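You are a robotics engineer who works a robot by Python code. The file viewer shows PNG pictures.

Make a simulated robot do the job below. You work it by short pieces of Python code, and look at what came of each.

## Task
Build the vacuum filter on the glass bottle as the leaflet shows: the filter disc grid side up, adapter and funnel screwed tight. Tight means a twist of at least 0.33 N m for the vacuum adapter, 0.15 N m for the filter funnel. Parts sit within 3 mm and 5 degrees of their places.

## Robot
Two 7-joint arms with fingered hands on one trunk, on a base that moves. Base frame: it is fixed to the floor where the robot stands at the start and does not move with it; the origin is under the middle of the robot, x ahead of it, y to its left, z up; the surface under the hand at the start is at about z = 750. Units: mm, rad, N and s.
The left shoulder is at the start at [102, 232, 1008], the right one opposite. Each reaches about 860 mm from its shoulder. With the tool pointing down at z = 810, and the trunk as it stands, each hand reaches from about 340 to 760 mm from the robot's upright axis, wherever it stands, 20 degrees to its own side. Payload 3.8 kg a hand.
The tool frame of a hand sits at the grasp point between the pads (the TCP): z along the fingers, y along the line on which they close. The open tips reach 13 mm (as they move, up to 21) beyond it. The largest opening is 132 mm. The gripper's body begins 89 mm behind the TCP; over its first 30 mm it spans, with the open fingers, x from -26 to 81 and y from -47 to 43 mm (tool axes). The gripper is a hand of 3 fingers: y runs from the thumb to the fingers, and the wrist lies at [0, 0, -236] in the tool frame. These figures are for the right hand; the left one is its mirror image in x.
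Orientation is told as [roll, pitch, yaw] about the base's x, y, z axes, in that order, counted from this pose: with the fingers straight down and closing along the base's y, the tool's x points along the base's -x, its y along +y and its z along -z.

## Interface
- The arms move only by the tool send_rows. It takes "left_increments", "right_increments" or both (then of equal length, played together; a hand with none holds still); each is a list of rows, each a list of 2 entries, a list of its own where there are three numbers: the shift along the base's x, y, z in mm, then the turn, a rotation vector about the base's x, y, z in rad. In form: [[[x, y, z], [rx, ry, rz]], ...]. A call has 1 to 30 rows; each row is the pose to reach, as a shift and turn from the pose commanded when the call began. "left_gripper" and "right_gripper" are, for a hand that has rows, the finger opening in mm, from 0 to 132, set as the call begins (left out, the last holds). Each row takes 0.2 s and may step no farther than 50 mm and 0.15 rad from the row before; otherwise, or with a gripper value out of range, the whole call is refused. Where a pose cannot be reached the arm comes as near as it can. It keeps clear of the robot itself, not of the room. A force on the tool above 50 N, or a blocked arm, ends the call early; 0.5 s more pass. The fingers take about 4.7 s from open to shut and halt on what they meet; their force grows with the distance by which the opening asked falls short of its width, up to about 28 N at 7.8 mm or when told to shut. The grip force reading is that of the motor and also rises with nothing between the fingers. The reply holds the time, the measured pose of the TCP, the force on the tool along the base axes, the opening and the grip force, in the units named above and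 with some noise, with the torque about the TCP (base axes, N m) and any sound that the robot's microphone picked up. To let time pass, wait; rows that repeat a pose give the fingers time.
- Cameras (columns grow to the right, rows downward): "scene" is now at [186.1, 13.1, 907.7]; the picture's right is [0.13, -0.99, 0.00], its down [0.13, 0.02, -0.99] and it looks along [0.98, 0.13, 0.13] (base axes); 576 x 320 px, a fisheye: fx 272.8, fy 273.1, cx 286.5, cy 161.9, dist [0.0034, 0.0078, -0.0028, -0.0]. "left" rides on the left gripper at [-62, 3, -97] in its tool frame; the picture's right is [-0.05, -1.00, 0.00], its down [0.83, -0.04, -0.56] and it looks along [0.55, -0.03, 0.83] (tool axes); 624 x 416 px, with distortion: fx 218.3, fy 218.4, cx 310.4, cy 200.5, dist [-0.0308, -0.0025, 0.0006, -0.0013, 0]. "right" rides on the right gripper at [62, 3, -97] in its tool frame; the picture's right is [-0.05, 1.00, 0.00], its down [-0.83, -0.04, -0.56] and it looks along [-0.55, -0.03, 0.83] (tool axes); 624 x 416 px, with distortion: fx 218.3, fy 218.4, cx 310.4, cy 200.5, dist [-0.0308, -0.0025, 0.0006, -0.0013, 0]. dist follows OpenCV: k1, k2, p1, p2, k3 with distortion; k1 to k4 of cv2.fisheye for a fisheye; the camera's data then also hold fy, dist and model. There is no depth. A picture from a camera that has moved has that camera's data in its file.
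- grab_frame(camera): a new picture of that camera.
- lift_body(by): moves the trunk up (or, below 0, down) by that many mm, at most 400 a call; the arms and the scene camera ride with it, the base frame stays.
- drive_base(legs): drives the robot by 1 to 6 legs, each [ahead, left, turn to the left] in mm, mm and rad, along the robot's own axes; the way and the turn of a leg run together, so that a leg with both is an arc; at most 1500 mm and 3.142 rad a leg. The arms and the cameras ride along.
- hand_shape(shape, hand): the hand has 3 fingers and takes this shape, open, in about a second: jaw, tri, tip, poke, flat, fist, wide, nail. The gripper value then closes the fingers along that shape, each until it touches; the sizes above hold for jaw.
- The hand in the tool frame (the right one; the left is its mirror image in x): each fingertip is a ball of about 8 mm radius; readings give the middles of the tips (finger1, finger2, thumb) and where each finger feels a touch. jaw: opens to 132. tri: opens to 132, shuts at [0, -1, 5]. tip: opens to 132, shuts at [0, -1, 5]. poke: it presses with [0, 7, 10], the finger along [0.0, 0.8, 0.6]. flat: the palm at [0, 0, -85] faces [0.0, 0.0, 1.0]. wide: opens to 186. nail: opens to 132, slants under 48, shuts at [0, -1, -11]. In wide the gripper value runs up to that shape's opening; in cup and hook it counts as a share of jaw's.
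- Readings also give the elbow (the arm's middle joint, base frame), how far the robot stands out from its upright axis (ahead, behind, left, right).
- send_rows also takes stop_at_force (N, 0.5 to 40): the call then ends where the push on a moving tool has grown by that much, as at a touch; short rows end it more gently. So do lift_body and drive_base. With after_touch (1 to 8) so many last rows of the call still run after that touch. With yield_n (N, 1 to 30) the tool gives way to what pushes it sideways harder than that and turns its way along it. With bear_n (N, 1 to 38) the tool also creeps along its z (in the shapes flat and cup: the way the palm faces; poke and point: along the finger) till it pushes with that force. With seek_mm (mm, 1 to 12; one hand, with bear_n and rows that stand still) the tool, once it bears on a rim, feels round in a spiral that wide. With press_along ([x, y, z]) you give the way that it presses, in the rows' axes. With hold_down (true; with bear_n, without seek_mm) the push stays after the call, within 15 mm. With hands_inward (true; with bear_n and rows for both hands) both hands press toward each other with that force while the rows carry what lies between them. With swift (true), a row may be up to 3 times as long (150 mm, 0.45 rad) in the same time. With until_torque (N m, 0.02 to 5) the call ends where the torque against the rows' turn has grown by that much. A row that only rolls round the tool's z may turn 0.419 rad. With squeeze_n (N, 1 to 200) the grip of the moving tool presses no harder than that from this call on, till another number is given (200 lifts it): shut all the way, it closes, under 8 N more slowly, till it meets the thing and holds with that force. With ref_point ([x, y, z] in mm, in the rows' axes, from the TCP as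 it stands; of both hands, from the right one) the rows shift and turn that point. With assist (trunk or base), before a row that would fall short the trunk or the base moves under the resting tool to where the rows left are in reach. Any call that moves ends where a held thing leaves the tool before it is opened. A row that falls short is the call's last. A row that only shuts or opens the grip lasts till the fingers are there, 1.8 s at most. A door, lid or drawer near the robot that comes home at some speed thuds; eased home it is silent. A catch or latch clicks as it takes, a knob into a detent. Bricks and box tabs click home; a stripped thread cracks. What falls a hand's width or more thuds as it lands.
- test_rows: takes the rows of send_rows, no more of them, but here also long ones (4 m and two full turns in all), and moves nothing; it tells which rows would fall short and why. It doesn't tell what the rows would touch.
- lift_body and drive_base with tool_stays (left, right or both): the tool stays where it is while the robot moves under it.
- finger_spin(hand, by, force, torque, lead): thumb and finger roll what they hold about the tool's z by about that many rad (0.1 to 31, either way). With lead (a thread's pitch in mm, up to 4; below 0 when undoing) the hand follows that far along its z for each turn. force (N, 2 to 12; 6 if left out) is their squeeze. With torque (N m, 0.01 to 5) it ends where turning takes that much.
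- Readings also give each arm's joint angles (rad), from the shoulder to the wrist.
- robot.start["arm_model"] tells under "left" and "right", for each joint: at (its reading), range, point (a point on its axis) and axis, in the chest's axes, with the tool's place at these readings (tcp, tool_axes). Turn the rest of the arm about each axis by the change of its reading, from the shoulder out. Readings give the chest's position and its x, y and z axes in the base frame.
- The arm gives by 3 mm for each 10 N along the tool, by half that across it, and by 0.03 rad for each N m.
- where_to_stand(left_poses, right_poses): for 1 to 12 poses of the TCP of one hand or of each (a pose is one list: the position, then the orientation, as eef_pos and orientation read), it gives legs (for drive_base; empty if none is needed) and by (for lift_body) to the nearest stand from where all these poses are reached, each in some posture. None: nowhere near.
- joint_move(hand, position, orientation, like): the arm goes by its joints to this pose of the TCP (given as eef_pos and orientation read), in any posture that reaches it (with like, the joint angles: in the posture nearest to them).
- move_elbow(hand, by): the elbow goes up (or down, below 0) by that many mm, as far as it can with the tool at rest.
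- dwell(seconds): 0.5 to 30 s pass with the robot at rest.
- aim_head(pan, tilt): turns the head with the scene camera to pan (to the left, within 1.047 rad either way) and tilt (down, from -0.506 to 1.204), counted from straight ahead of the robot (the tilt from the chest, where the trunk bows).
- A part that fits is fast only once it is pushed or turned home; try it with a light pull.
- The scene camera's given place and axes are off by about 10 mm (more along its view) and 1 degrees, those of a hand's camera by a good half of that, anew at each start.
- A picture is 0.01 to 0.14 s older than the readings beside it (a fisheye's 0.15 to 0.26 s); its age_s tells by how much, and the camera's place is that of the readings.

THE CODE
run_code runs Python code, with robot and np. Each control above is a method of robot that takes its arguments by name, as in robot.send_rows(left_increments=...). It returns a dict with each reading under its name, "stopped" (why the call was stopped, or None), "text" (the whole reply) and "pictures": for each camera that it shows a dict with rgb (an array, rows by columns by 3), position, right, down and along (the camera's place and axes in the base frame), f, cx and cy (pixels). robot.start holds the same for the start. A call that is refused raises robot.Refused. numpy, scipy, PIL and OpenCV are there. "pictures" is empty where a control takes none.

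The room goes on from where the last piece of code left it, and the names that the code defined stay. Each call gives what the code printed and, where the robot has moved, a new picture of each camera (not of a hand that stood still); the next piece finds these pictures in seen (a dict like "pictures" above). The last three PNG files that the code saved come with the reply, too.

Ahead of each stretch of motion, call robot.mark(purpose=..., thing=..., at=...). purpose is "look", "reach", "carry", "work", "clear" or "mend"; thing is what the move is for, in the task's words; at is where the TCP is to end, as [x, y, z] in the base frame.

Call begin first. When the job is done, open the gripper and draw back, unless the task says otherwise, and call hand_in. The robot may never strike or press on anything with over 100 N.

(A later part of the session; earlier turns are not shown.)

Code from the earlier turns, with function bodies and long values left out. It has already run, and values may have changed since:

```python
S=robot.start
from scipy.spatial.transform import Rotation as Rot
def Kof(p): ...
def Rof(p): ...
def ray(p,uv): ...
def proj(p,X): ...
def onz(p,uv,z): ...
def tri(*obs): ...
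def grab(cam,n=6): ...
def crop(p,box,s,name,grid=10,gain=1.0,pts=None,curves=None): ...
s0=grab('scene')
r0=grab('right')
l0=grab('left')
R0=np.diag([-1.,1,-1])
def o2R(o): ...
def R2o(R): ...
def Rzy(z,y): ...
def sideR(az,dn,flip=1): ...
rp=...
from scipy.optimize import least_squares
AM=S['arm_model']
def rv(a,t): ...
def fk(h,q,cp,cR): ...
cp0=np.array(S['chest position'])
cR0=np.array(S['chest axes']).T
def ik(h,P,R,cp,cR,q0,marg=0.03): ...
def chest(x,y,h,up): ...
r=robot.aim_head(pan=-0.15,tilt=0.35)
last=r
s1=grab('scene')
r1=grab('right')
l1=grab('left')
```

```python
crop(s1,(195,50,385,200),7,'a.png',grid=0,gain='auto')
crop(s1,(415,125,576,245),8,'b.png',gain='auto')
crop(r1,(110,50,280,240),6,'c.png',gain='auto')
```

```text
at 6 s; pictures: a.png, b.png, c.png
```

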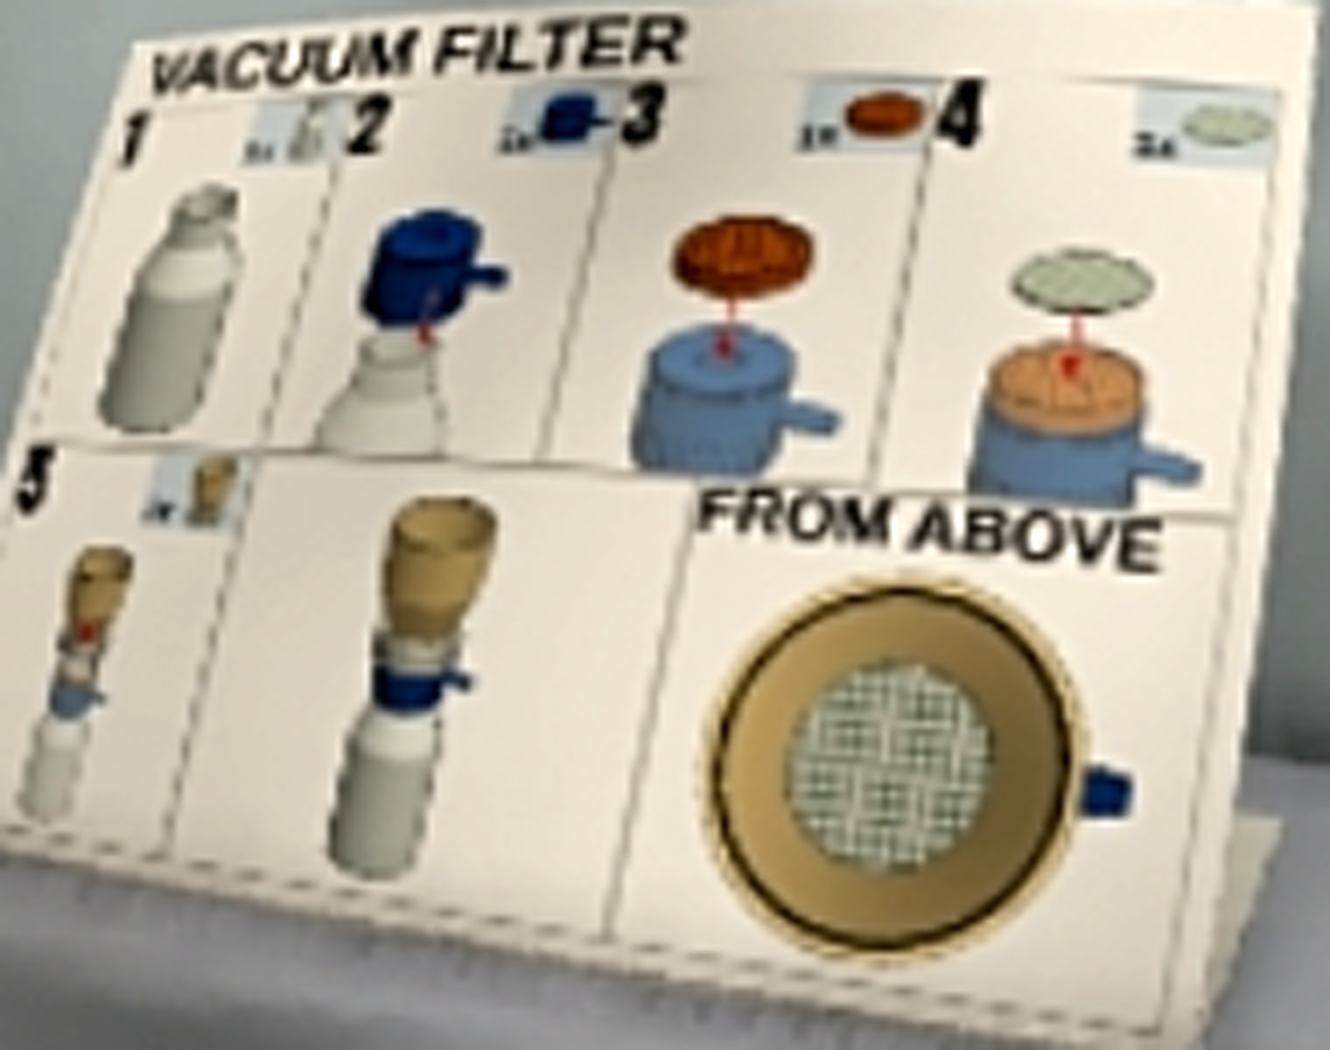

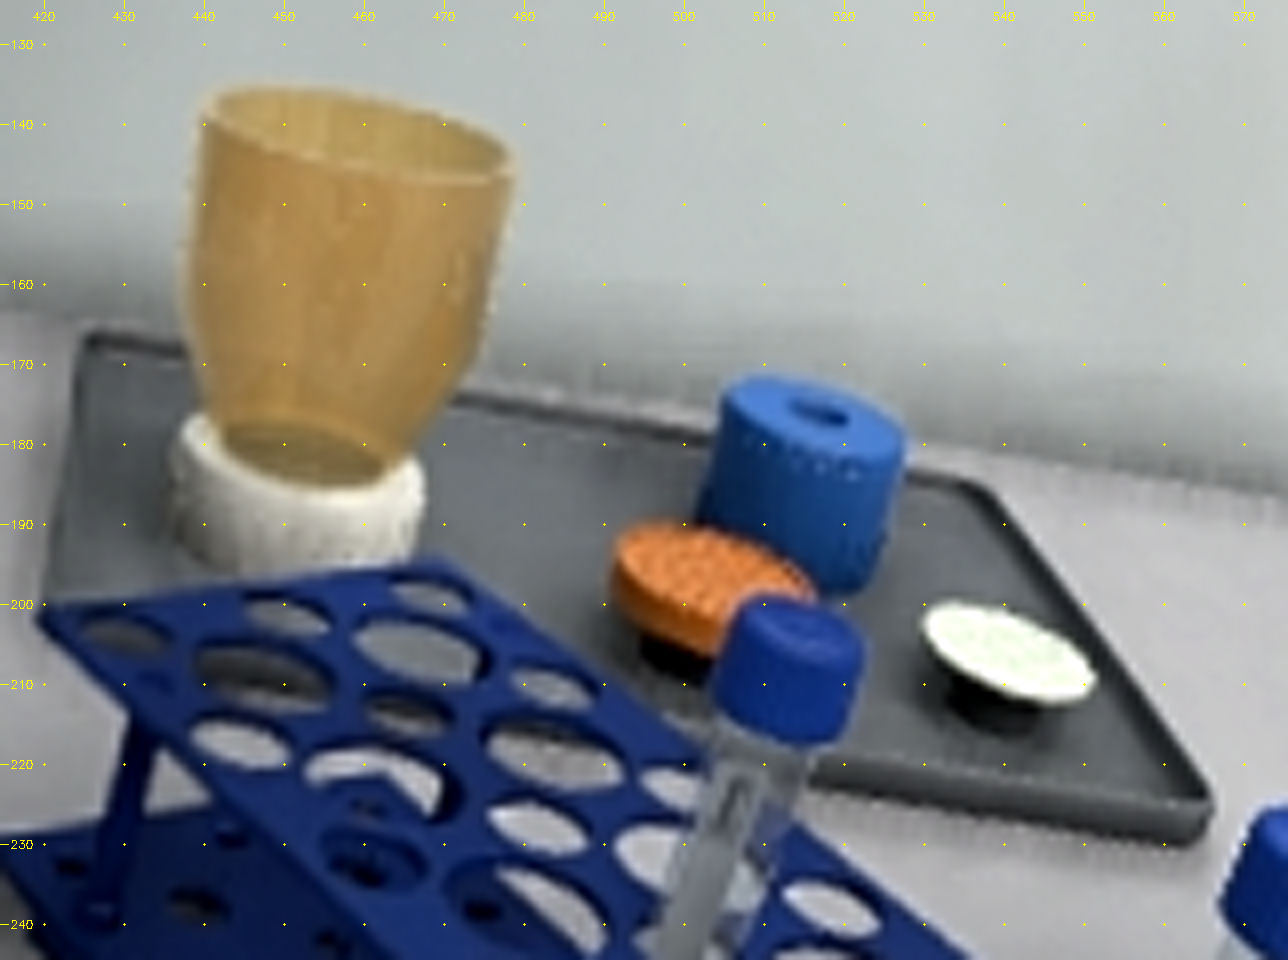

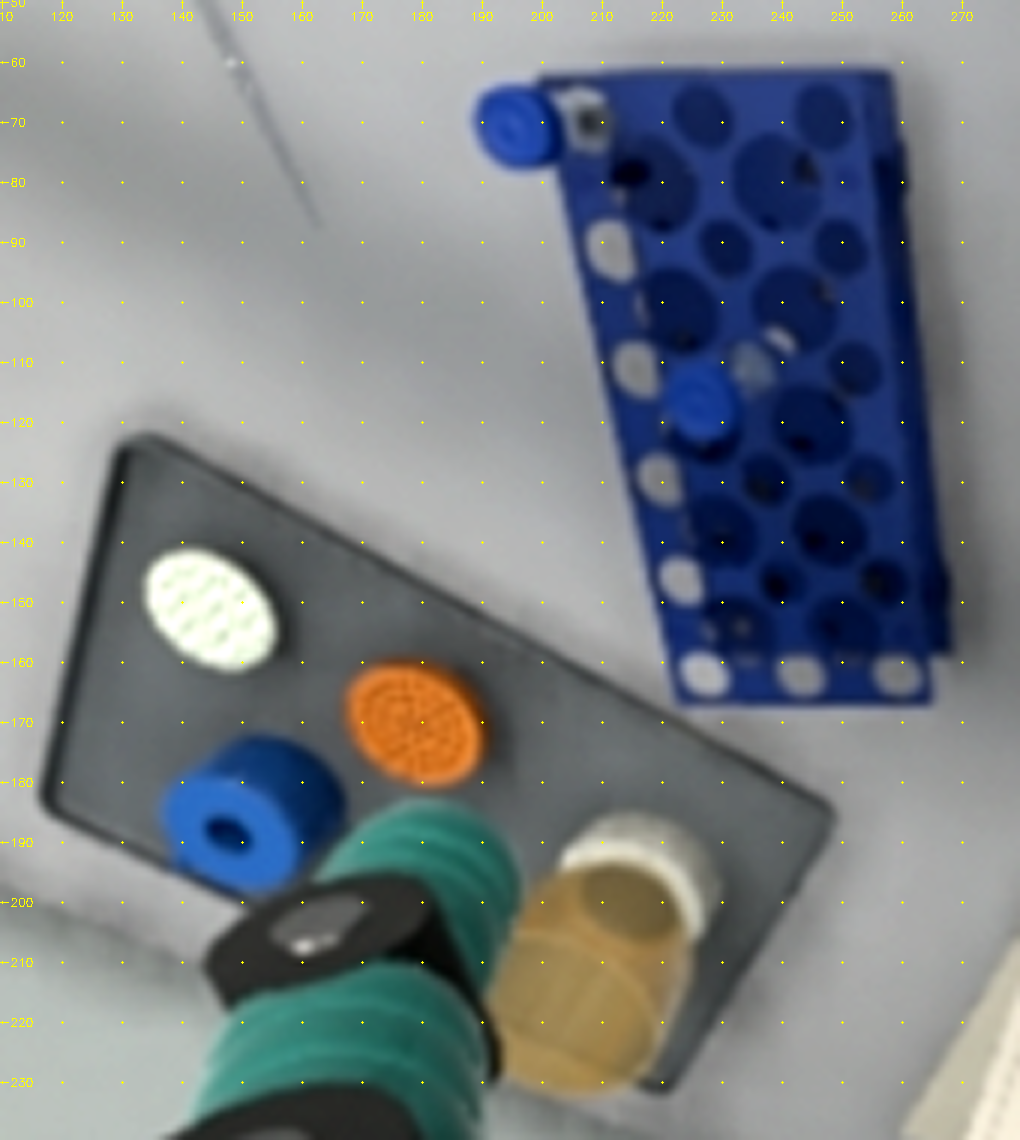

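```python
crop(l1,(435,0,624,220),5,'a.png',gain='auto')
crop(l1,(250,95,320,170),10,'b.png',gain='auto')
crop(r1,(420,95,520,170),9,'c.png',gain='auto')
```

```text
at 6 s; pictures: a.png, b.png, c.png
```

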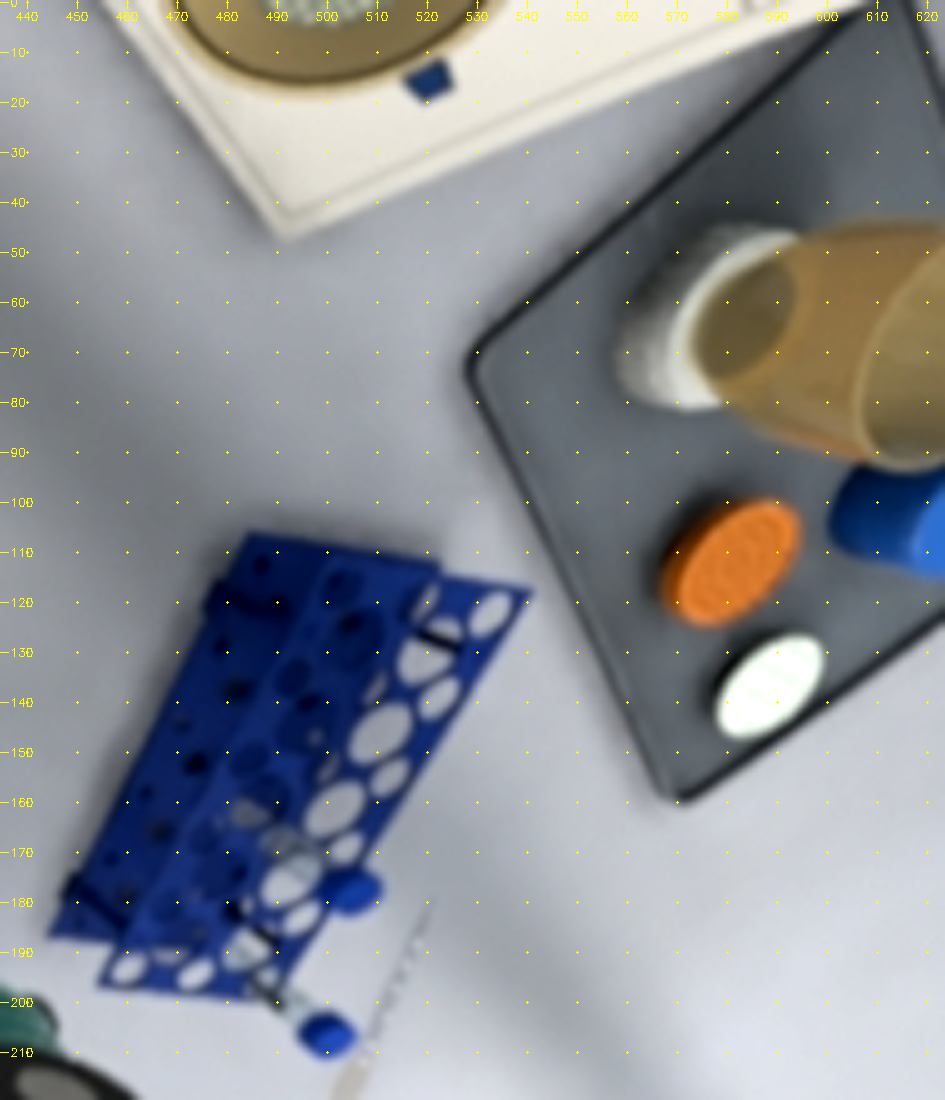

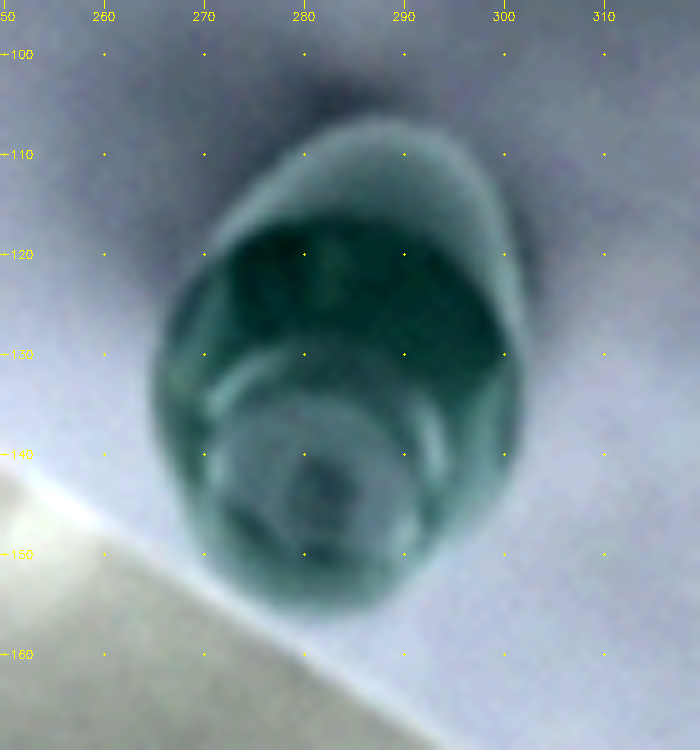

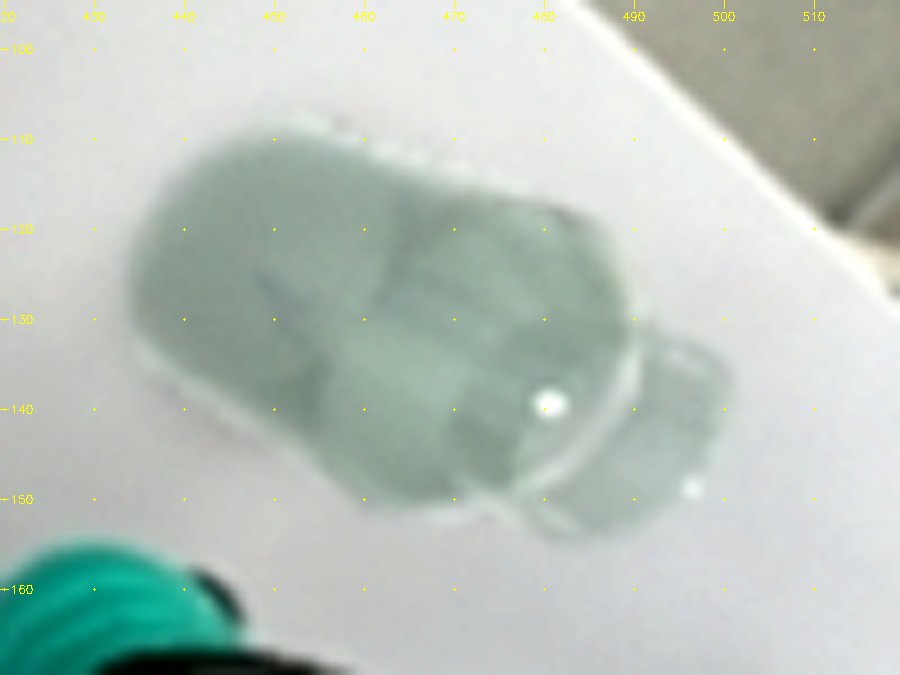

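```python
crop(l0,(410,0,624,170),6,'a.png',gain='auto')
crop(r0,(210,145,400,320),6,'b.png',gain='auto')
crop(s0,(300,150,520,320),6,'c.png',gain='auto')
```

```text
at 6 s; pictures: a.png, b.png, c.png
```

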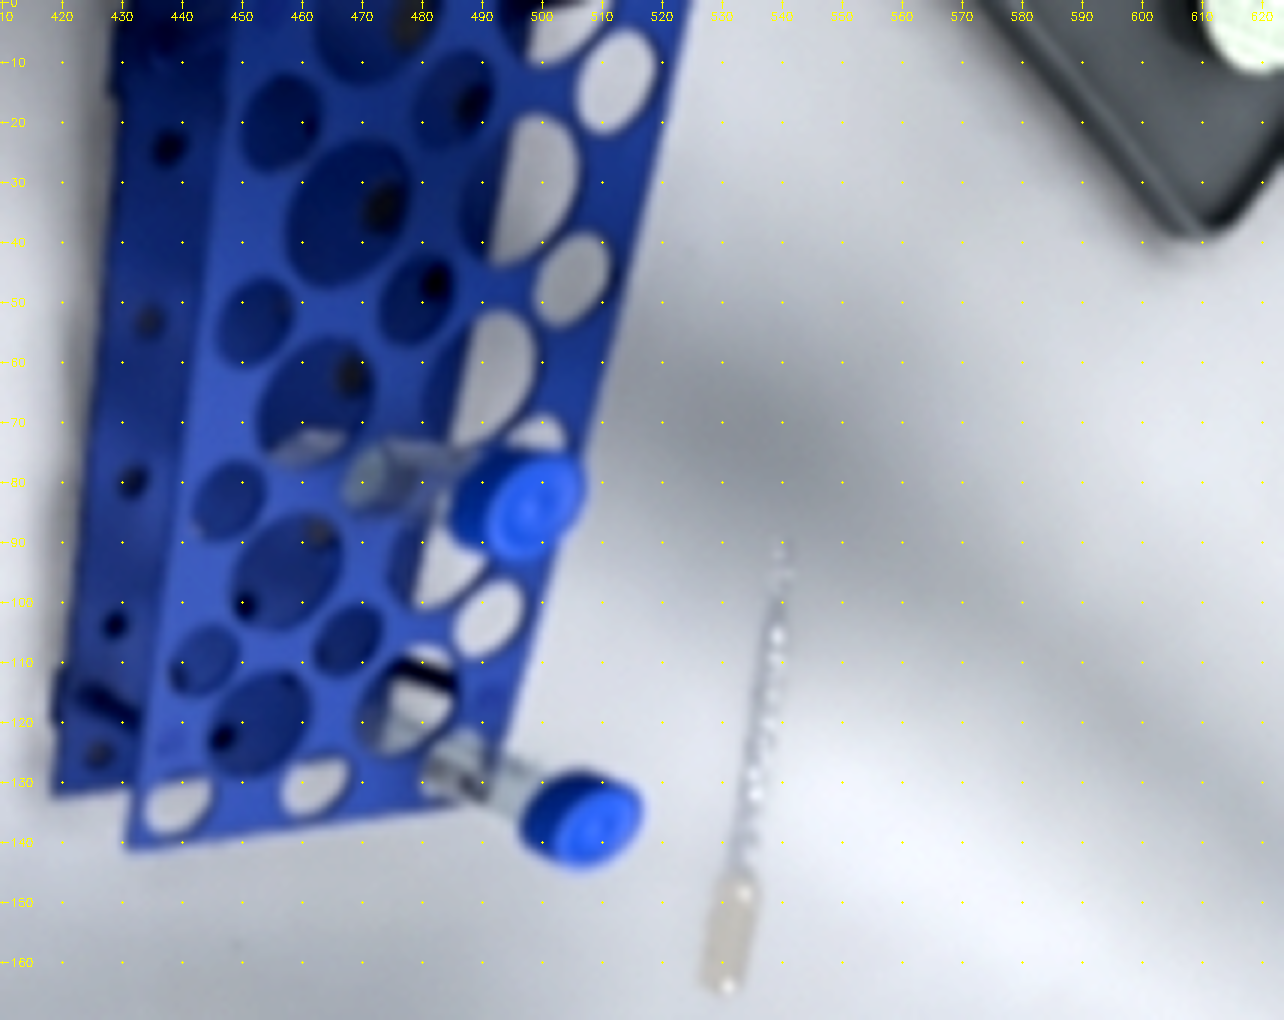

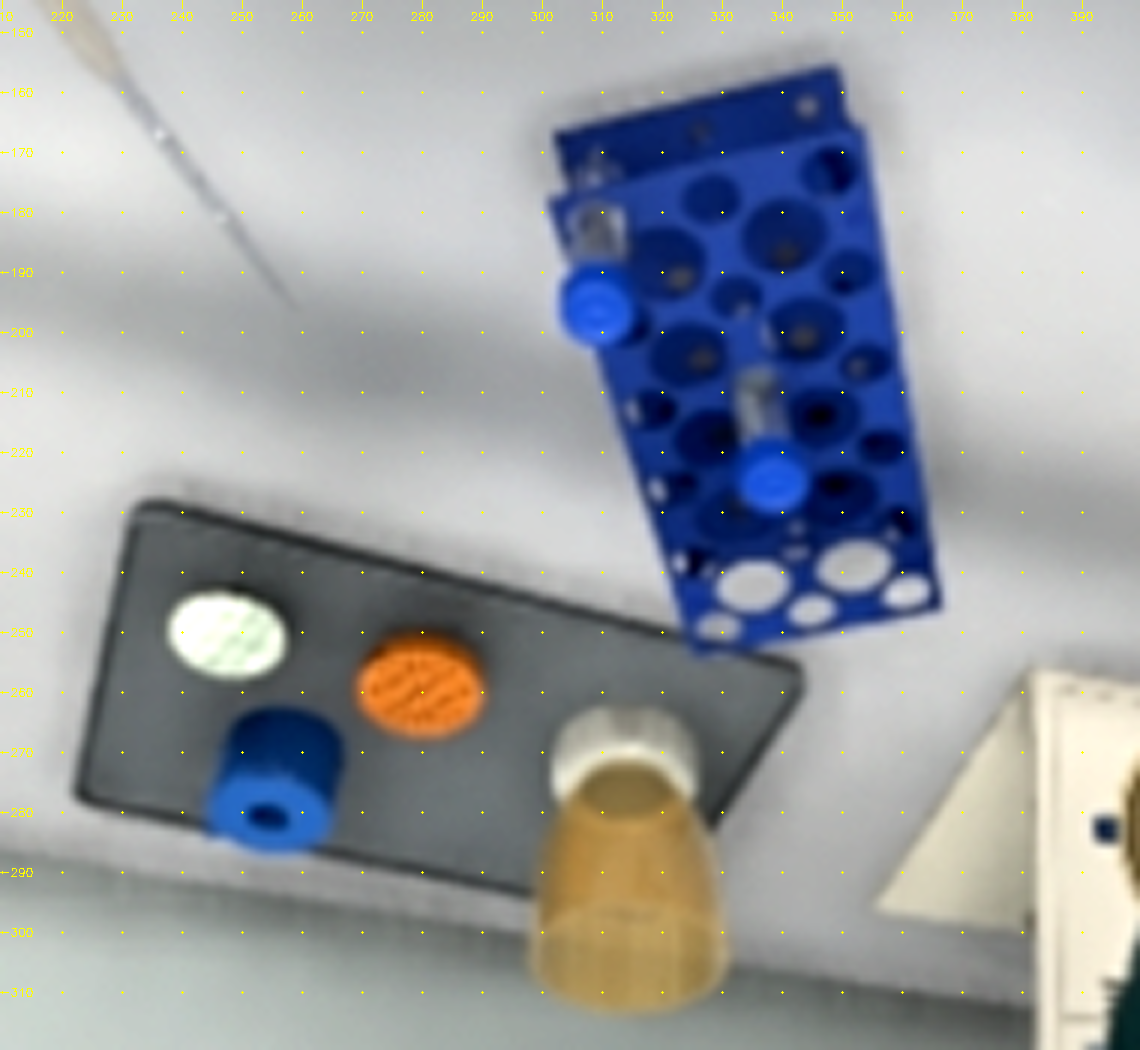

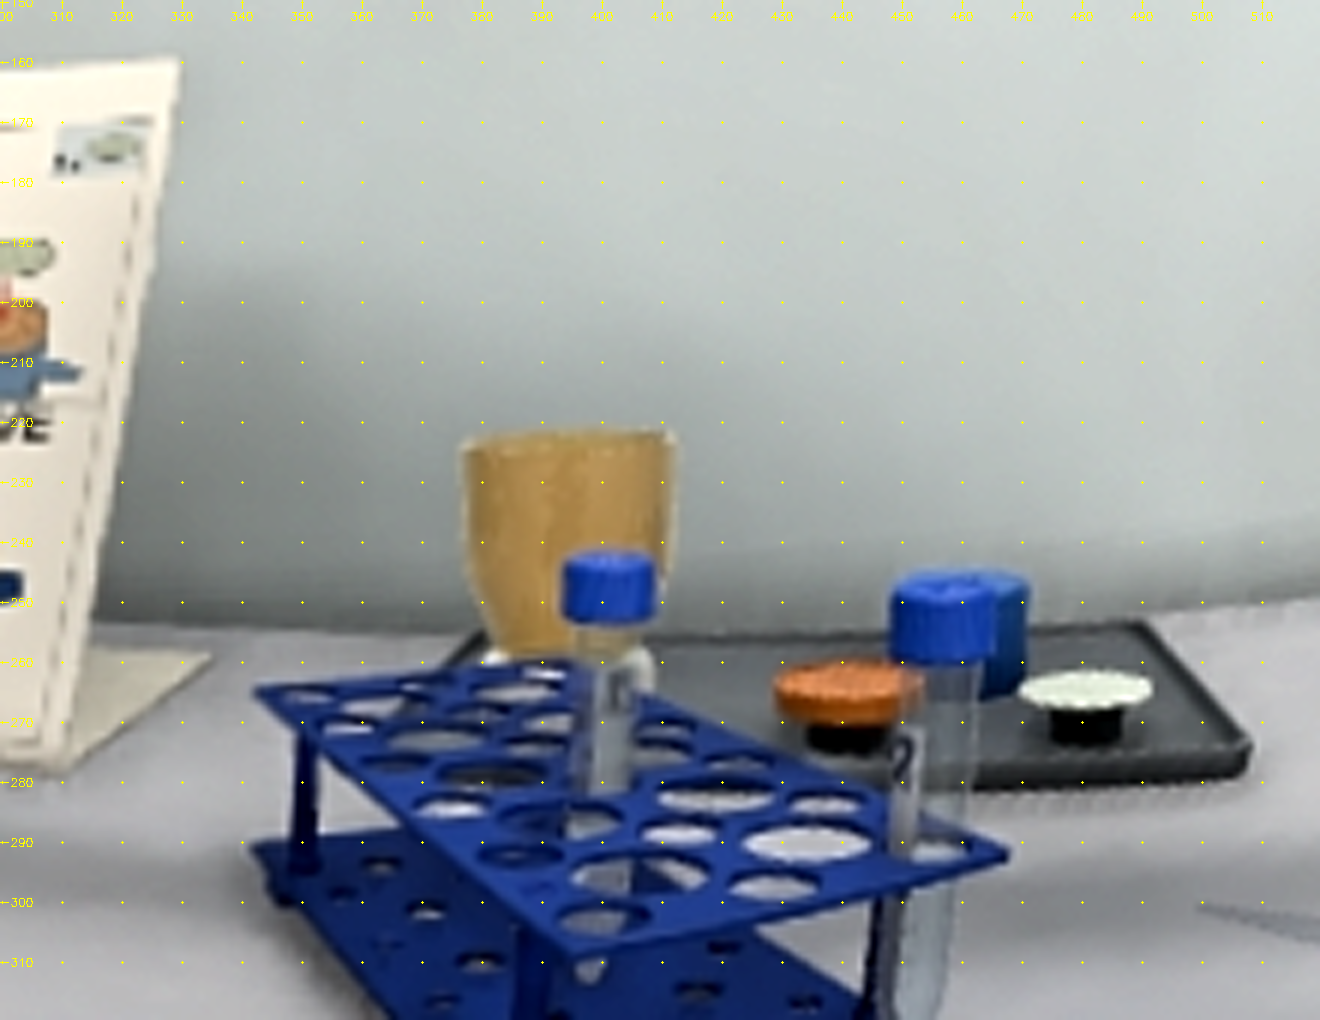

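```python
crop(r1,(235,185,415,360),6,'a.png',gain='auto')
crop(s1,(170,40,400,215),5,'b.png',gain='auto')
crop(s1,(20,160,140,320),7,'c.png',gain='auto')
```

```text
at 6 s; pictures: a.png, b.png, c.png
```

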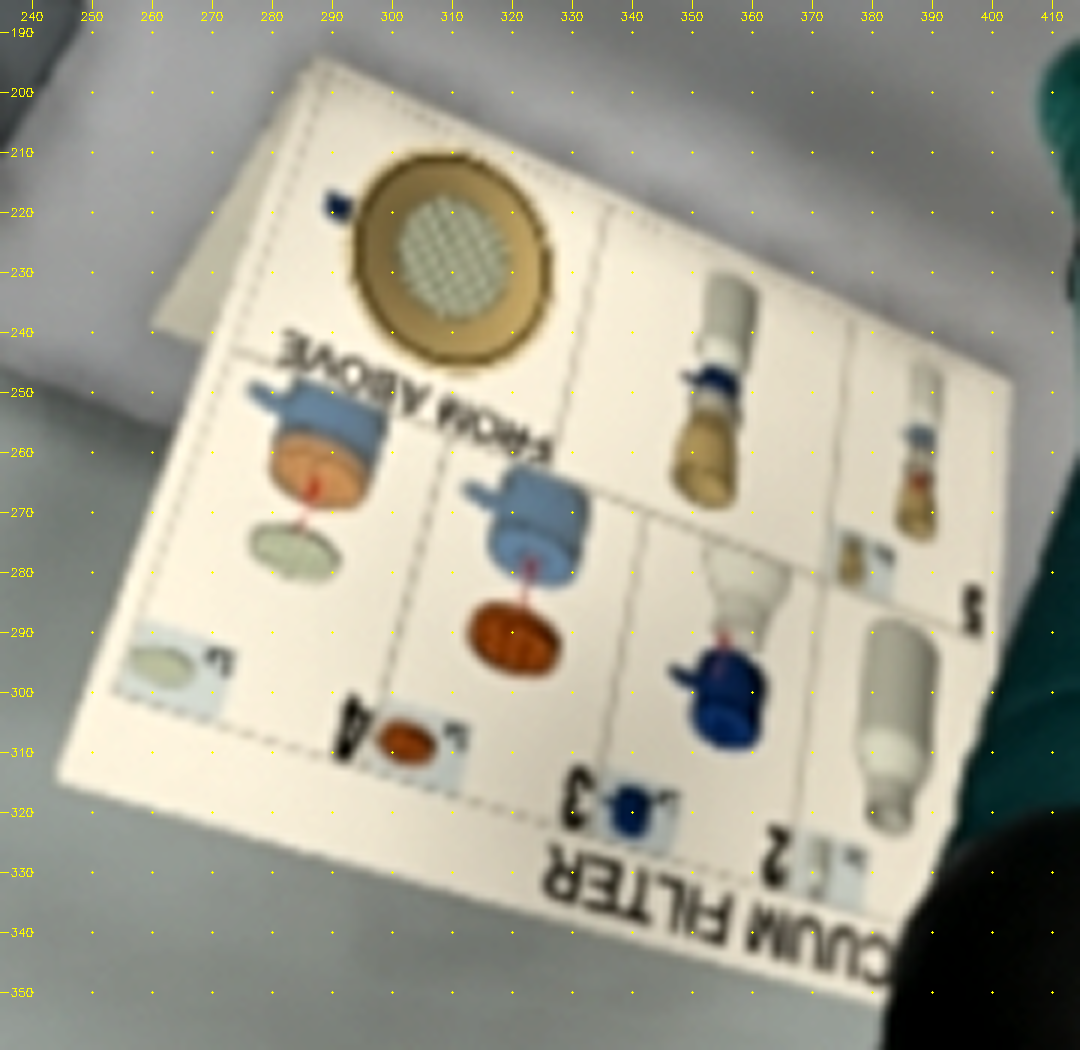

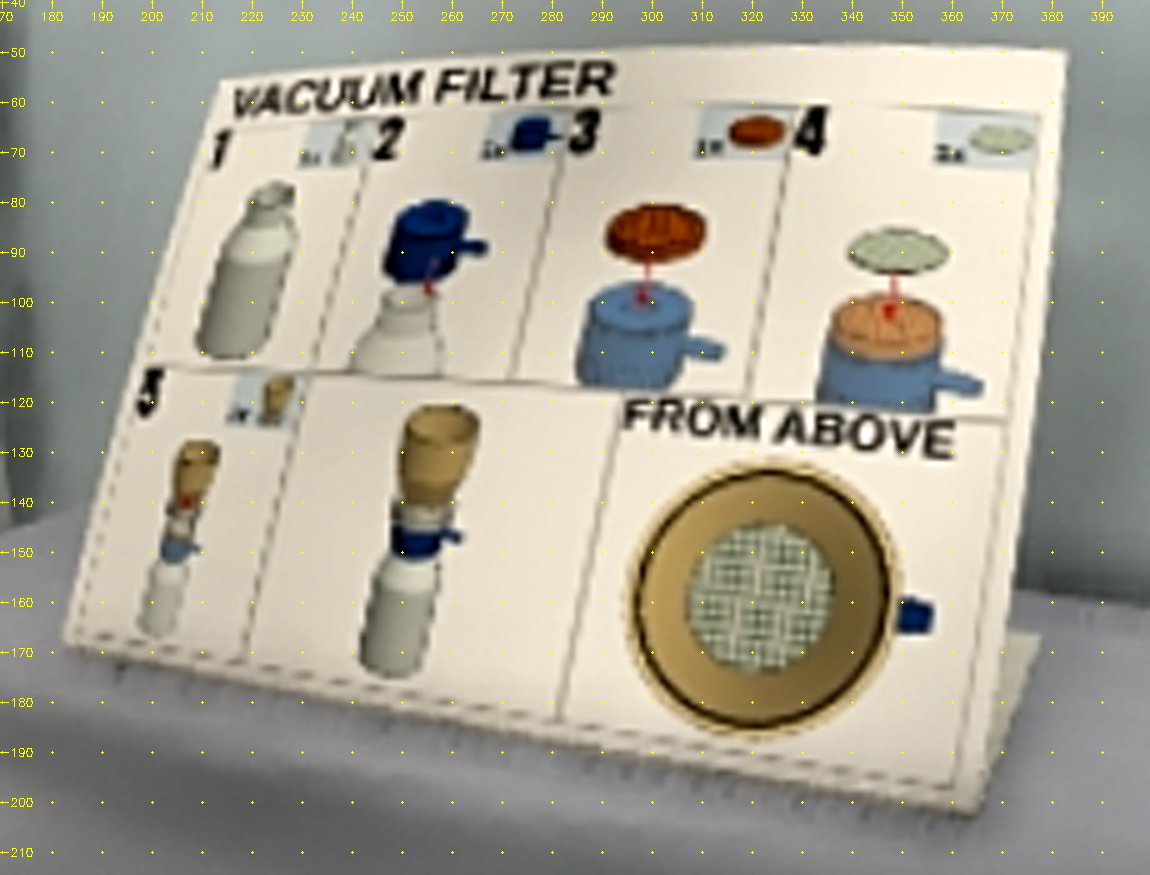

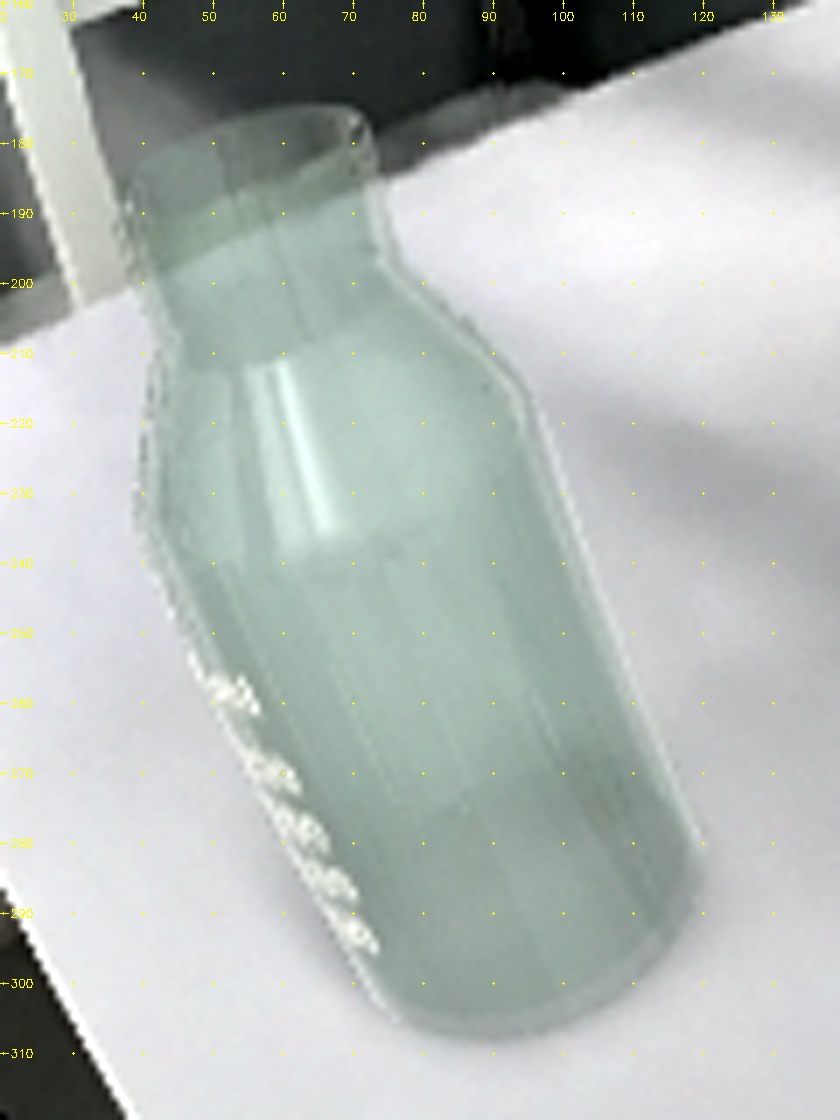

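```python
V={'s0':s0,'r0':r0,'l0':l0,'s1':s1,'r1':r1,'l1':l1}
OB={
'disc':{'s0':(480.7,264.3),'r0':(247.6,250.3),'s1':(540.5,206),'r1':(144.8,151.3),'l1':(588.5,136.6)},
'sup':{'s0':(441,263),'r0':(279.7,260.3),'s1':(503.7,196),'r1':(178.6,170.8),'l1':(582,112.4)},
'ad':{'r0':(254.3,280.6),'s1':(516.8,176),'r1':(147.7,188.6)},
'funtop':{'s0':(394.5,223),'r0':(314.6,304.3),'s1':(459.3,141.3),'r1':(204.5,218.5)},
'funin':{'r0':(314,276.3),'r1':(214.4,200),'l1':(583.3,63.3)},
't1':{'s0':(401.2,243),'r0':(338.5,225),'l0':(498.5,84.3),'s1':(514.8,202.7),'r1':(226,116.3),'l1':(506.3,178)},
't2':{'s0':(456.6,247.7),'r0':(309,196.6),'l0':(509.3,137),'r1':(194.8,71),'l1':(501.3,207)},
'rkNL':{'s0':(395.3,308),'r0':(353.3,165.3),'l0':(430.5,141.5),'l1':(453.8,196.5)},
'rkNR':{'s0':(468,291.3),'r0':(301,177.8),'r1':(199.3,62.3)},
'rkFL':{'s0':(342,264.7),'r0':(366.7,246),'r1':(265,167),'s1':(419.3,200.7)},
'rkFR':{'r0':(325,254),'r1':(222.5,167.3),'l1':(541.5,117.7),'s1':(469.5,194.3)},
'rkNLb':{'r0':(349,155.7),'l0':(418.3,132.5),'l1':(444.3,186.7)},
'lfdot':{'s0':(300.6,247.3),'r0':(393.8,282.8),'s1':(352.7,162.6),'r1':(291,219),'l1':(520.3,15.6)},
'lfBR':{'s0':(310.5,277.7),'r0':(381.7,256),'s1':(364.5,202.5),'r1':(287.5,193.7),'l1':(492,47.5)},
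'lfTR':{'s0':(329.3,159),'s1':(383,50),'r1':(244,314.5)},
'lfBL':{'s0':(172,254),'s1':(182,168.5),'r1':(403.5,248.5),'r0':(508,278.8)},
'lffoot':{'s0':(335,258.7),'r0':(355.3,296),'r1':(259.7,238.5),'s1':(378,166.7)},
'lfor':{'s0':(266,191.7),'s1':(300.8,86),'r1':(320.3,291)},
'lfor2':{'s0':(282,175.8),'s1':(320.8,65.8),'r1':(302.3,308.3)},
'btop':{'s0':(77,212),'l0':(104,123.5),'s1':(54.7,181.7),'r1':(488.7,143.5),'l1':(281.3,144.7)},
'bbase':{'s0':(83,297.5),'r0':(555,161),'l0':(167,102),'s1':(95.5,288),'r1':(448.5,123.5),'l1':(286,123)},
}
CAMI={'s':0,'r':1,'l':2}
def corr(p,d,T=None):
    q=dict(p);Rc=Rof(p);u,_,vt=np.linalg.svd(Rc);Rc=u@vt
    pos=p['position']+Rc.T@d[:3];Rn=Rot.from_rotvec(d[3:6]).as_matrix()@Rc
    if T is not None:
        Z=Rot.from_rotvec(T[3:6]).as_matrix();pos=Z@pos+T[:3];Rn=Rn@Z.T
    q['position']=pos;q['right'],q['down'],q['along']=Rn;return q
def BA(show=True):
    global CAL,PT,VC
    names=list(OB);vs=list(V)
    X0=np.array([tri(*[(V[v],uv) for v,uv in OB[n].items()])[0] for n in names])
    nv=len(vs)
    def cams(x):
        return {v:corr(V[v],x[6*CAMI[v[0]]:6*CAMI[v[0]]+6]+x[24+6*i:30+6*i],x[18:24] if v[1:]=='0' else None) for i,v in enumerate(vs)}
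    sig=np.r_[[7,7,12,.012,.012,.012],[4,4,5,.007,.007,.007]*2,[3,3,1,.002,.002,.005],[.4,.4,.4,.0015,.0015,.0015]*nv]
    idx={v:[i for i,n in enumerate(names) if v in OB[n]] for v in vs}
    uvs={v:np.array([OB[names[i]][v] for i in idx[v]]) for v in vs}
    w={v:np.array([1.2 if names[i] in('btop','bbase') else 0.5 for i in idx[v]]) for v in vs}
    def f(y):
        x=y[:len(sig)]*sig;X=y[len(sig):].reshape(-1,3);C=cams(x)
        return np.concatenate([y[:len(sig)]]+[((proj(C[v],X[idx[v]])-uvs[v])/w[v][:,None]).ravel() for v in vs if idx[v]])
    s=least_squares(f,np.r_[np.zeros(len(sig)),X0.ravel()],loss='soft_l1',f_scale=2.0,diff_step=None)
    x=s.x[:len(sig)]*sig;CAL={k:x[6*i:6*i+6] for k,i in CAMI.items()};VC=cams(x)
    PT=dict(zip(names,s.x[len(sig):].reshape(-1,3)))
    sd=np.sqrt(np.diag(np.linalg.inv(s.jac.T@s.jac)))
    np.set_printoptions(suppress=True,linewidth=160)
    for k,i in CAMI.items(): print(k,CAL[k][:3].round(1),CAL[k][3:].round(4),'+-',(sd[6*i:6*i+6]*sig[6*i:6*i+6]).round(4))
    print('stand0',x[18:24].round(4),'rms',np.sqrt(np.mean(s.fun[len(sig):]**2)))
    if show:
        for i,n in enumerate(names): print(n,PT[n].round(1),sd[len(sig)+3*i:len(sig)+3*i+3].round(1),{v:tuple((proj(VC[v],PT[n])-uv).round(1).tolist()) for v,uv in OB[n].items() if np.abs(proj(VC[v],PT[n])-uv).max()>0.8})
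BA()
```

```text
s [-1.6 -5.5 -2.1] [-0.0156  0.01   -0.0144] +- [3.2941 2.7062 2.3201 0.0051 0.0043 0.004 ]
r [  6.6  -1.5 -10. ] [-0.0038 -0.0034 -0.0015] +- [3.2988 2.6522 3.0305 0.0045 0.004  0.0039]
l [ 4.9 -3.   0.1] [ 0.0004 -0.0073 -0.0049] +- [3.5335 2.9374 3.3613 0.0044 0.004  0.0042]
stand0 [ 0.0923 -0.6251 -0.0876 -0.0003  0.0002  0.0002] rms 0.5578747086143002
disc [ 672.2 -298.8  768.5] [3.7 5.2 4. ] {}
sup [ 704.5 -221.1  775.3] [3.8 4.7 3.9] {}
ad [ 759.8 -293.8  793.1] [4.6 5.4 4.3] {}
funtop [ 771.4 -136.1  856.3] [4.3 4.4 3.7] {'r1': (-1.9, 0.0)}
funin [ 773.2 -137.6  775.9] [4.1 4.5 4.1] {}
t1 [531.1 -84.6 852.9] [2.6 3.8 3. ] {}
t2 [ 469.2 -134.2  852.1] [2.6 4.  3. ] {}
rkNL [440.3 -55.2 802. ] [2.5 3.7 3.1] {}
rkNR [ 460.2 -148.1  801.4] [2.7 4.1 3.2] {}
rkFL [638.8 -13.6 802.7] [3.3 3.7 3.4] {}
rkFR [ 657.8 -107.2  803.3] [3.3 4.1 3.6] {}
rkNLb [441.1 -55.1 755.5] [2.6 3.8 3.6] {}
lfdot [767.   67.2 810.8] [3.8 3.7 3.7] {}
lfBR [728.9  45.5 753.8] [3.7 3.7 3.8] {}
lfTR [ 866.9    0.6 1014.2] [5.3 3.9 3.6] {}
lfBL [852.6 441.1 758.5] [6.  5.1 4.8] {'s0': (-1.4, -0.1)}
lffoot [907.5 -12.1 754. ] [5.9 4.2 4.6] {}
lfor [870.6 164.5 936. ] [5.4 3.7 3.7] {}
lfor2 [883.2 124.1 977.3] [5.5 3.7 3.7] {}
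btop [469.5 374.4 888.3] [2.6 3.8 3.1] {'s0': (0.8, -0.3)}
bbase [469.5 375.7 752.1] [2.8 4.1 3.9] {'r0': (0.2, -1.1), 'l1': (0.8, -0.4)}
at 6 s; pictures: none, as the robot has not moved
```

```python
from scipy.interpolate import PchipInterpolator, CubicSpline
def Rz(a): return rv([0,0,1],a)
def down(yaw): return Rz(yaw)@R0
r=robot.grab_frame(camera='left');print(r.keys())
def pose(h,r=None):
    r=r or last;return np.array(r[h+'_eef_pos'],float),o2R(r[h+'_orientation'])
def ease(n,a=0.25):
    t=(np.arange(n)+.5)/n;v=np.minimum(1,np.minimum(t,1-t)/a+0.1);s=np.cumsum(v);return s/s[-1]
def curve(P):
    P=np.array(P,float)
    if len(P)==2: return lambda s:P[0]+np.outer(s,P[1]-P[0])
    d=np.r_[0,np.cumsum(np.linalg.norm(np.diff(P,axis=0),axis=1))];c=PchipInterpolator(d/d[-1],P)
    u=np.linspace(0,1,400);Q=c(u);L=np.r_[0,np.cumsum(np.linalg.norm(np.diff(Q,axis=0),axis=1))]
    return lambda s:c(np.interp(s,L/L[-1],u))
def mkrows(h,wps,R1=None,n=None,spin=0.0,vmax=45,wmax=0.14):
    # spin: extra turn about base z (may exceed pi); R1: final orientation
    p0,Ra=pose(h);c=curve([p0]+list(wps))
    rest=np.zeros(3) if R1 is None else Rot.from_matrix(R1@(Rz(spin)@Ra).T).as_rotvec()
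    for m in ([n] if n else range(1,61)):
        s=ease(m);P=c(s)-p0;Rs=[Rot.from_rotvec(rest*k)*Rot.from_rotvec([0,0,spin*k]) for k in s]
        dp=np.linalg.norm(np.diff(np.r_[[[0,0,0]],P],axis=0),axis=1).max()
        dw=max((b*a.inv()).magnitude() for a,b in zip([Rot.identity()]+Rs,Rs))
        if dp<=vmax and dw<=wmax: break
    return [[p.tolist(),R.as_rotvec().tolist()] for p,R in zip(P,Rs)]
def show(r,hs=('right',)):
    print('t',r['t'],'stopped:',r['stopped'])
    for h in hs: print(' ',h,r[h+'_eef_pos'],r[h+'_orientation'],'F',r[h+'_wrist_force'],'T',r[h+'_torque'],'gap',r[h+'_finger_gap'],'grip',r[h+'_grip_force'],'\n    tips',r[h+'_fingertips'],'q',r[h+'_joint angles'])
    known=set(S.keys())
    for ln in r['text'].split('\n'):
        if ln.split(':')[0] not in known: print('  |',ln)
def send(**k):
    global last
    last=robot.send_rows(**k);show(last,[h for h in('left','right') if h+'_increments' in k]);return last
def circ(c,r,n=90):
    a=np.linspace(0,2*np.pi,n,endpoint=False);return np.c_[c[0]+r*np.cos(a),c[1]+r*np.sin(a),np.full(n,c[2])]
B=np.array([469.5,375.0])
crop(s1,(20,160,140,320),6,'c.png',gain='auto',curves=[proj(VC['s1'],circ([*B,z],r)) for z,r in[(752,28),(845,28),(869,16.5),(888,16.5)]])
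RL=sideR(-0.7,0.28,-1);gL=np.r_[B,815]
preL=gL-85*RL[:,2]
rowsL=mkrows('left',[[430,460,990],preL],RL,spin=2.17);n=len(rowsL)
rowsR=mkrows('right',[[720,-240,980],[760,-294,880]],down(-0.6),n=n)
print(n,preL,robot.test_rows(left_increments=rowsL,right_increments=rowsR)['text'])
cp1=np.array(last['chest position']);cR1=np.array(last['chest axes']).T
def simrows(h,rows,every=3):
    p0,Ra=pose(h);q=np.array(last[h+'_joint angles']);cp=np.array(last['chest position']);cR=np.array(last['chest axes']).T
    for i,(d,w) in enumerate(rows):
        q,e=ik(h,p0+d,Rot.from_rotvec(w).as_matrix()@Ra,cp,cR,q,0.0)
        if i%every==0 or i==len(rows)-1: pts=fk(h,q,cp,cR)[2];print(i,(p0+d).round(),q.round(2),round(e,1),'elbow',pts[3].round(),'wrist',pts[5].round())
simrows('left',rowsL);simrows('right',rowsR,6)
```

```text
dict_keys(['stopped', 'text', 'taken', 'pictures'])
23 [407.0202618  427.6259575  838.49023013] every row is in reach
left fingertips at the last pose, as now bent (base frame): [[360.0, 369.0, 825.0], [365.0, 365.0, 848.0], [458.0, 481.0, 837.0]]
right fingertips at the last pose, as now bent (base frame): [[791.0, -226.0, 876.0], [811.0, -240.0, 876.0], [717.0, -356.0, 877.0]]
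0 [ 534.  359. 1143.] [ 2.29  1.08 -1.09  1.56 -1.15  2.   -0.42] 0.0 elbow [ 341.  545. 1241.] wrist [ 532.  361. 1379.]
3 [ 516.  381. 1126.] [ 2.22  1.26 -1.06  1.74 -1.13  1.86 -0.24] 0.0 elbow [ 300.  586. 1228.] wrist [ 493.  401. 1361.]
6 [ 484.  418. 1092.] [ 2.07  1.6  -1.02  2.01 -1.09  1.57 -0.01] 0.0 elbow [ 204.  635. 1207.] wrist [ 426.  467. 1316.]
9 [ 453.  447. 1047.] [ 1.92  1.97 -1.12  2.22 -1.    1.16  0.08] 0.0 elbow [  89.  642. 1202.] wrist [ 360.  526. 1249.]
12 [430. 460. 991.] [ 1.82  2.21 -1.39  2.36 -0.86  0.74  0.04] 0.0 elbow [  16.  621. 1205.] wrist [ 307.  564. 1164.]
15 [416. 456. 930.] [ 1.89  2.26 -1.86  2.4  -0.56  0.43 -0.24] 0.0 elbow [  -2.  618. 1188.] wrist [ 268.  581. 1066.]
18 [408. 441. 873.] [ 2.25  2.2  -2.57  2.31  0.14  0.39 -0.9 ] 0.0 elbow [  11.  632. 1149.] wrist [242. 581. 966.]
21 [407. 429. 842.] [ 1.94  1.9  -2.57  2.25  0.94  0.68 -1.57] 0.0 elbow [  97.  653. 1165.] wrist [234. 575. 910.]
22 [407. 428. 838.] [ 1.92  1.86 -2.57  2.24  0.98  0.72 -1.59] 0.0 elbow [ 107.  654. 1163.] wrist [233. 574. 904.]
0 [ 489.   45. 1146.] [ 2.26  1.14 -0.86  1.96  2.23 -2.01  0.01] 0.0 elbow [ 533. -214. 1241.] wrist [ 488.   45. 1383.]
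6 [ 571.  -53. 1121.] [ 2.15  1.46 -0.97  1.9   2.1  -2.01 -0.25] 0.0 elbow [ 491. -306. 1218.] wrist [ 571.  -54. 1357.]
12 [ 670. -175. 1044.] [ 1.9   1.67 -1.08  1.7   1.87 -1.85 -0.53] 0.0 elbow [ 451. -359. 1189.] wrist [ 670. -176. 1280.]
18 [ 745. -274.  926.] [ 1.67  1.65 -1.22  1.37  1.77 -1.57 -0.66] 0.0 elbow [ 459. -362. 1157.] wrist [ 745. -274. 1162.]
22 [ 760. -294.  880.] [ 1.59  1.6  -1.25  1.26  1.77 -1.47 -0.66] 0.0 elbow [ 469. -357. 1141.] wrist [ 760. -294. 1116.]
at 6 s; pictures: scene, c.png
```

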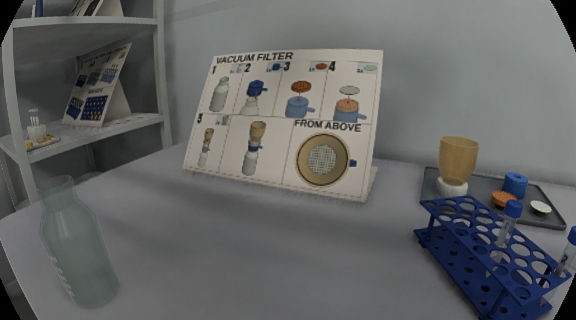

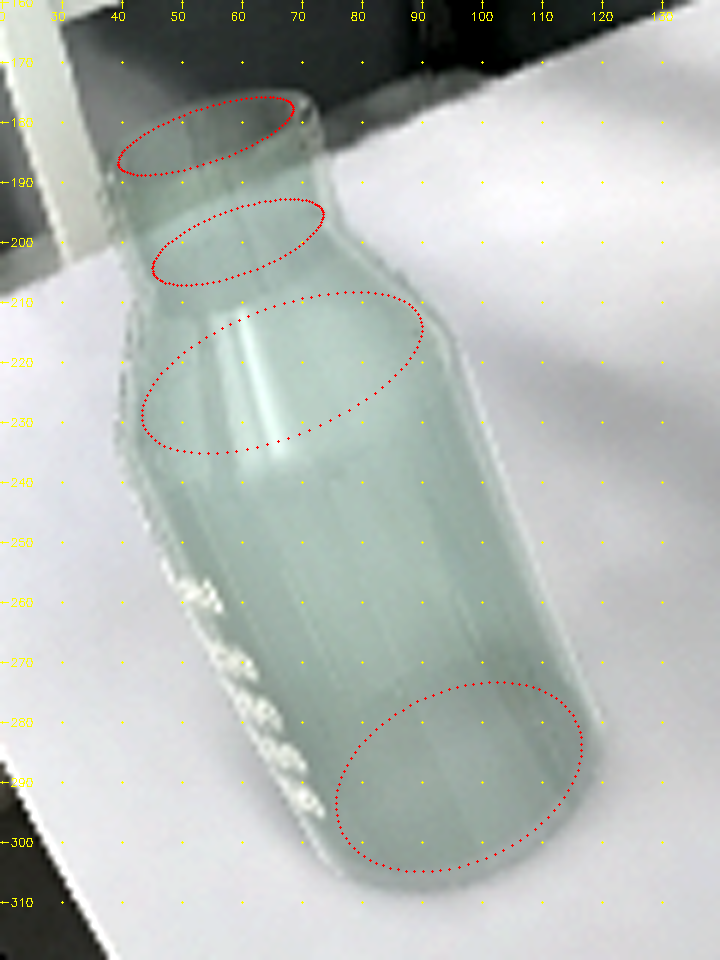

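```python
robot.mark(purpose="reach",thing="vacuum adapter (right hand) and glass bottle (left hand)",at=[760,-294,880])
send(left_increments=rowsL,right_increments=rowsR,left_gripper=104,right_gripper=80)
print(last['chest position'],last['robot x, y, heading'])
s2=grab('scene');r2=grab('right');l2=grab('left');rd2=last
print(robot.grab_frame(camera='left')['text'])
crop(r2,(150,0,624,260),3,'a.png',grid=20,gain='auto')
crop(l2,(0,0,624,416),2,'b.png',grid=20,gain='auto')
```

```text
t 10.6 stopped: None
  left [406.6, 426.6, 836.5] [-0.02, 1.293, 2.421] F [0.0, -0.3, 0.1] T [0.01, -0.01, -0.02] gap 101.9 grip 0.0 
    tips [[-12.0, 60.1, 4.6], [11.5, 59.4, 4.3], [-0.3, -61.2, 3.4]] q [1.918, 1.848, -2.58, 2.236, 0.997, 0.73, -1.618]
  right [760.0, -295.0, 882.5] [-0.004, 0.003, -0.599] F [-0.2, -0.1, -0.4] T [-0.01, 0.02, -0.01] gap 80.0 grip 0.0 
    tips [[13.1, 48.1, 4.7], [-12.0, 47.9, 5.6], [0.1, -49.7, 5.0]] q [1.702, 1.604, -1.403, 1.26, 1.808, -1.438, -0.668]
  | left joints allow a turn about the tool's z of: [1.396, -4.538]
  | right joints allow a turn about the tool's z of: [3.665, -2.269]
[149.6, 98.2, 1094.6] [112.0, 88.2, 0.262]
taken
at 11 s; pictures: scene, right, left, a.png, b.png
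```

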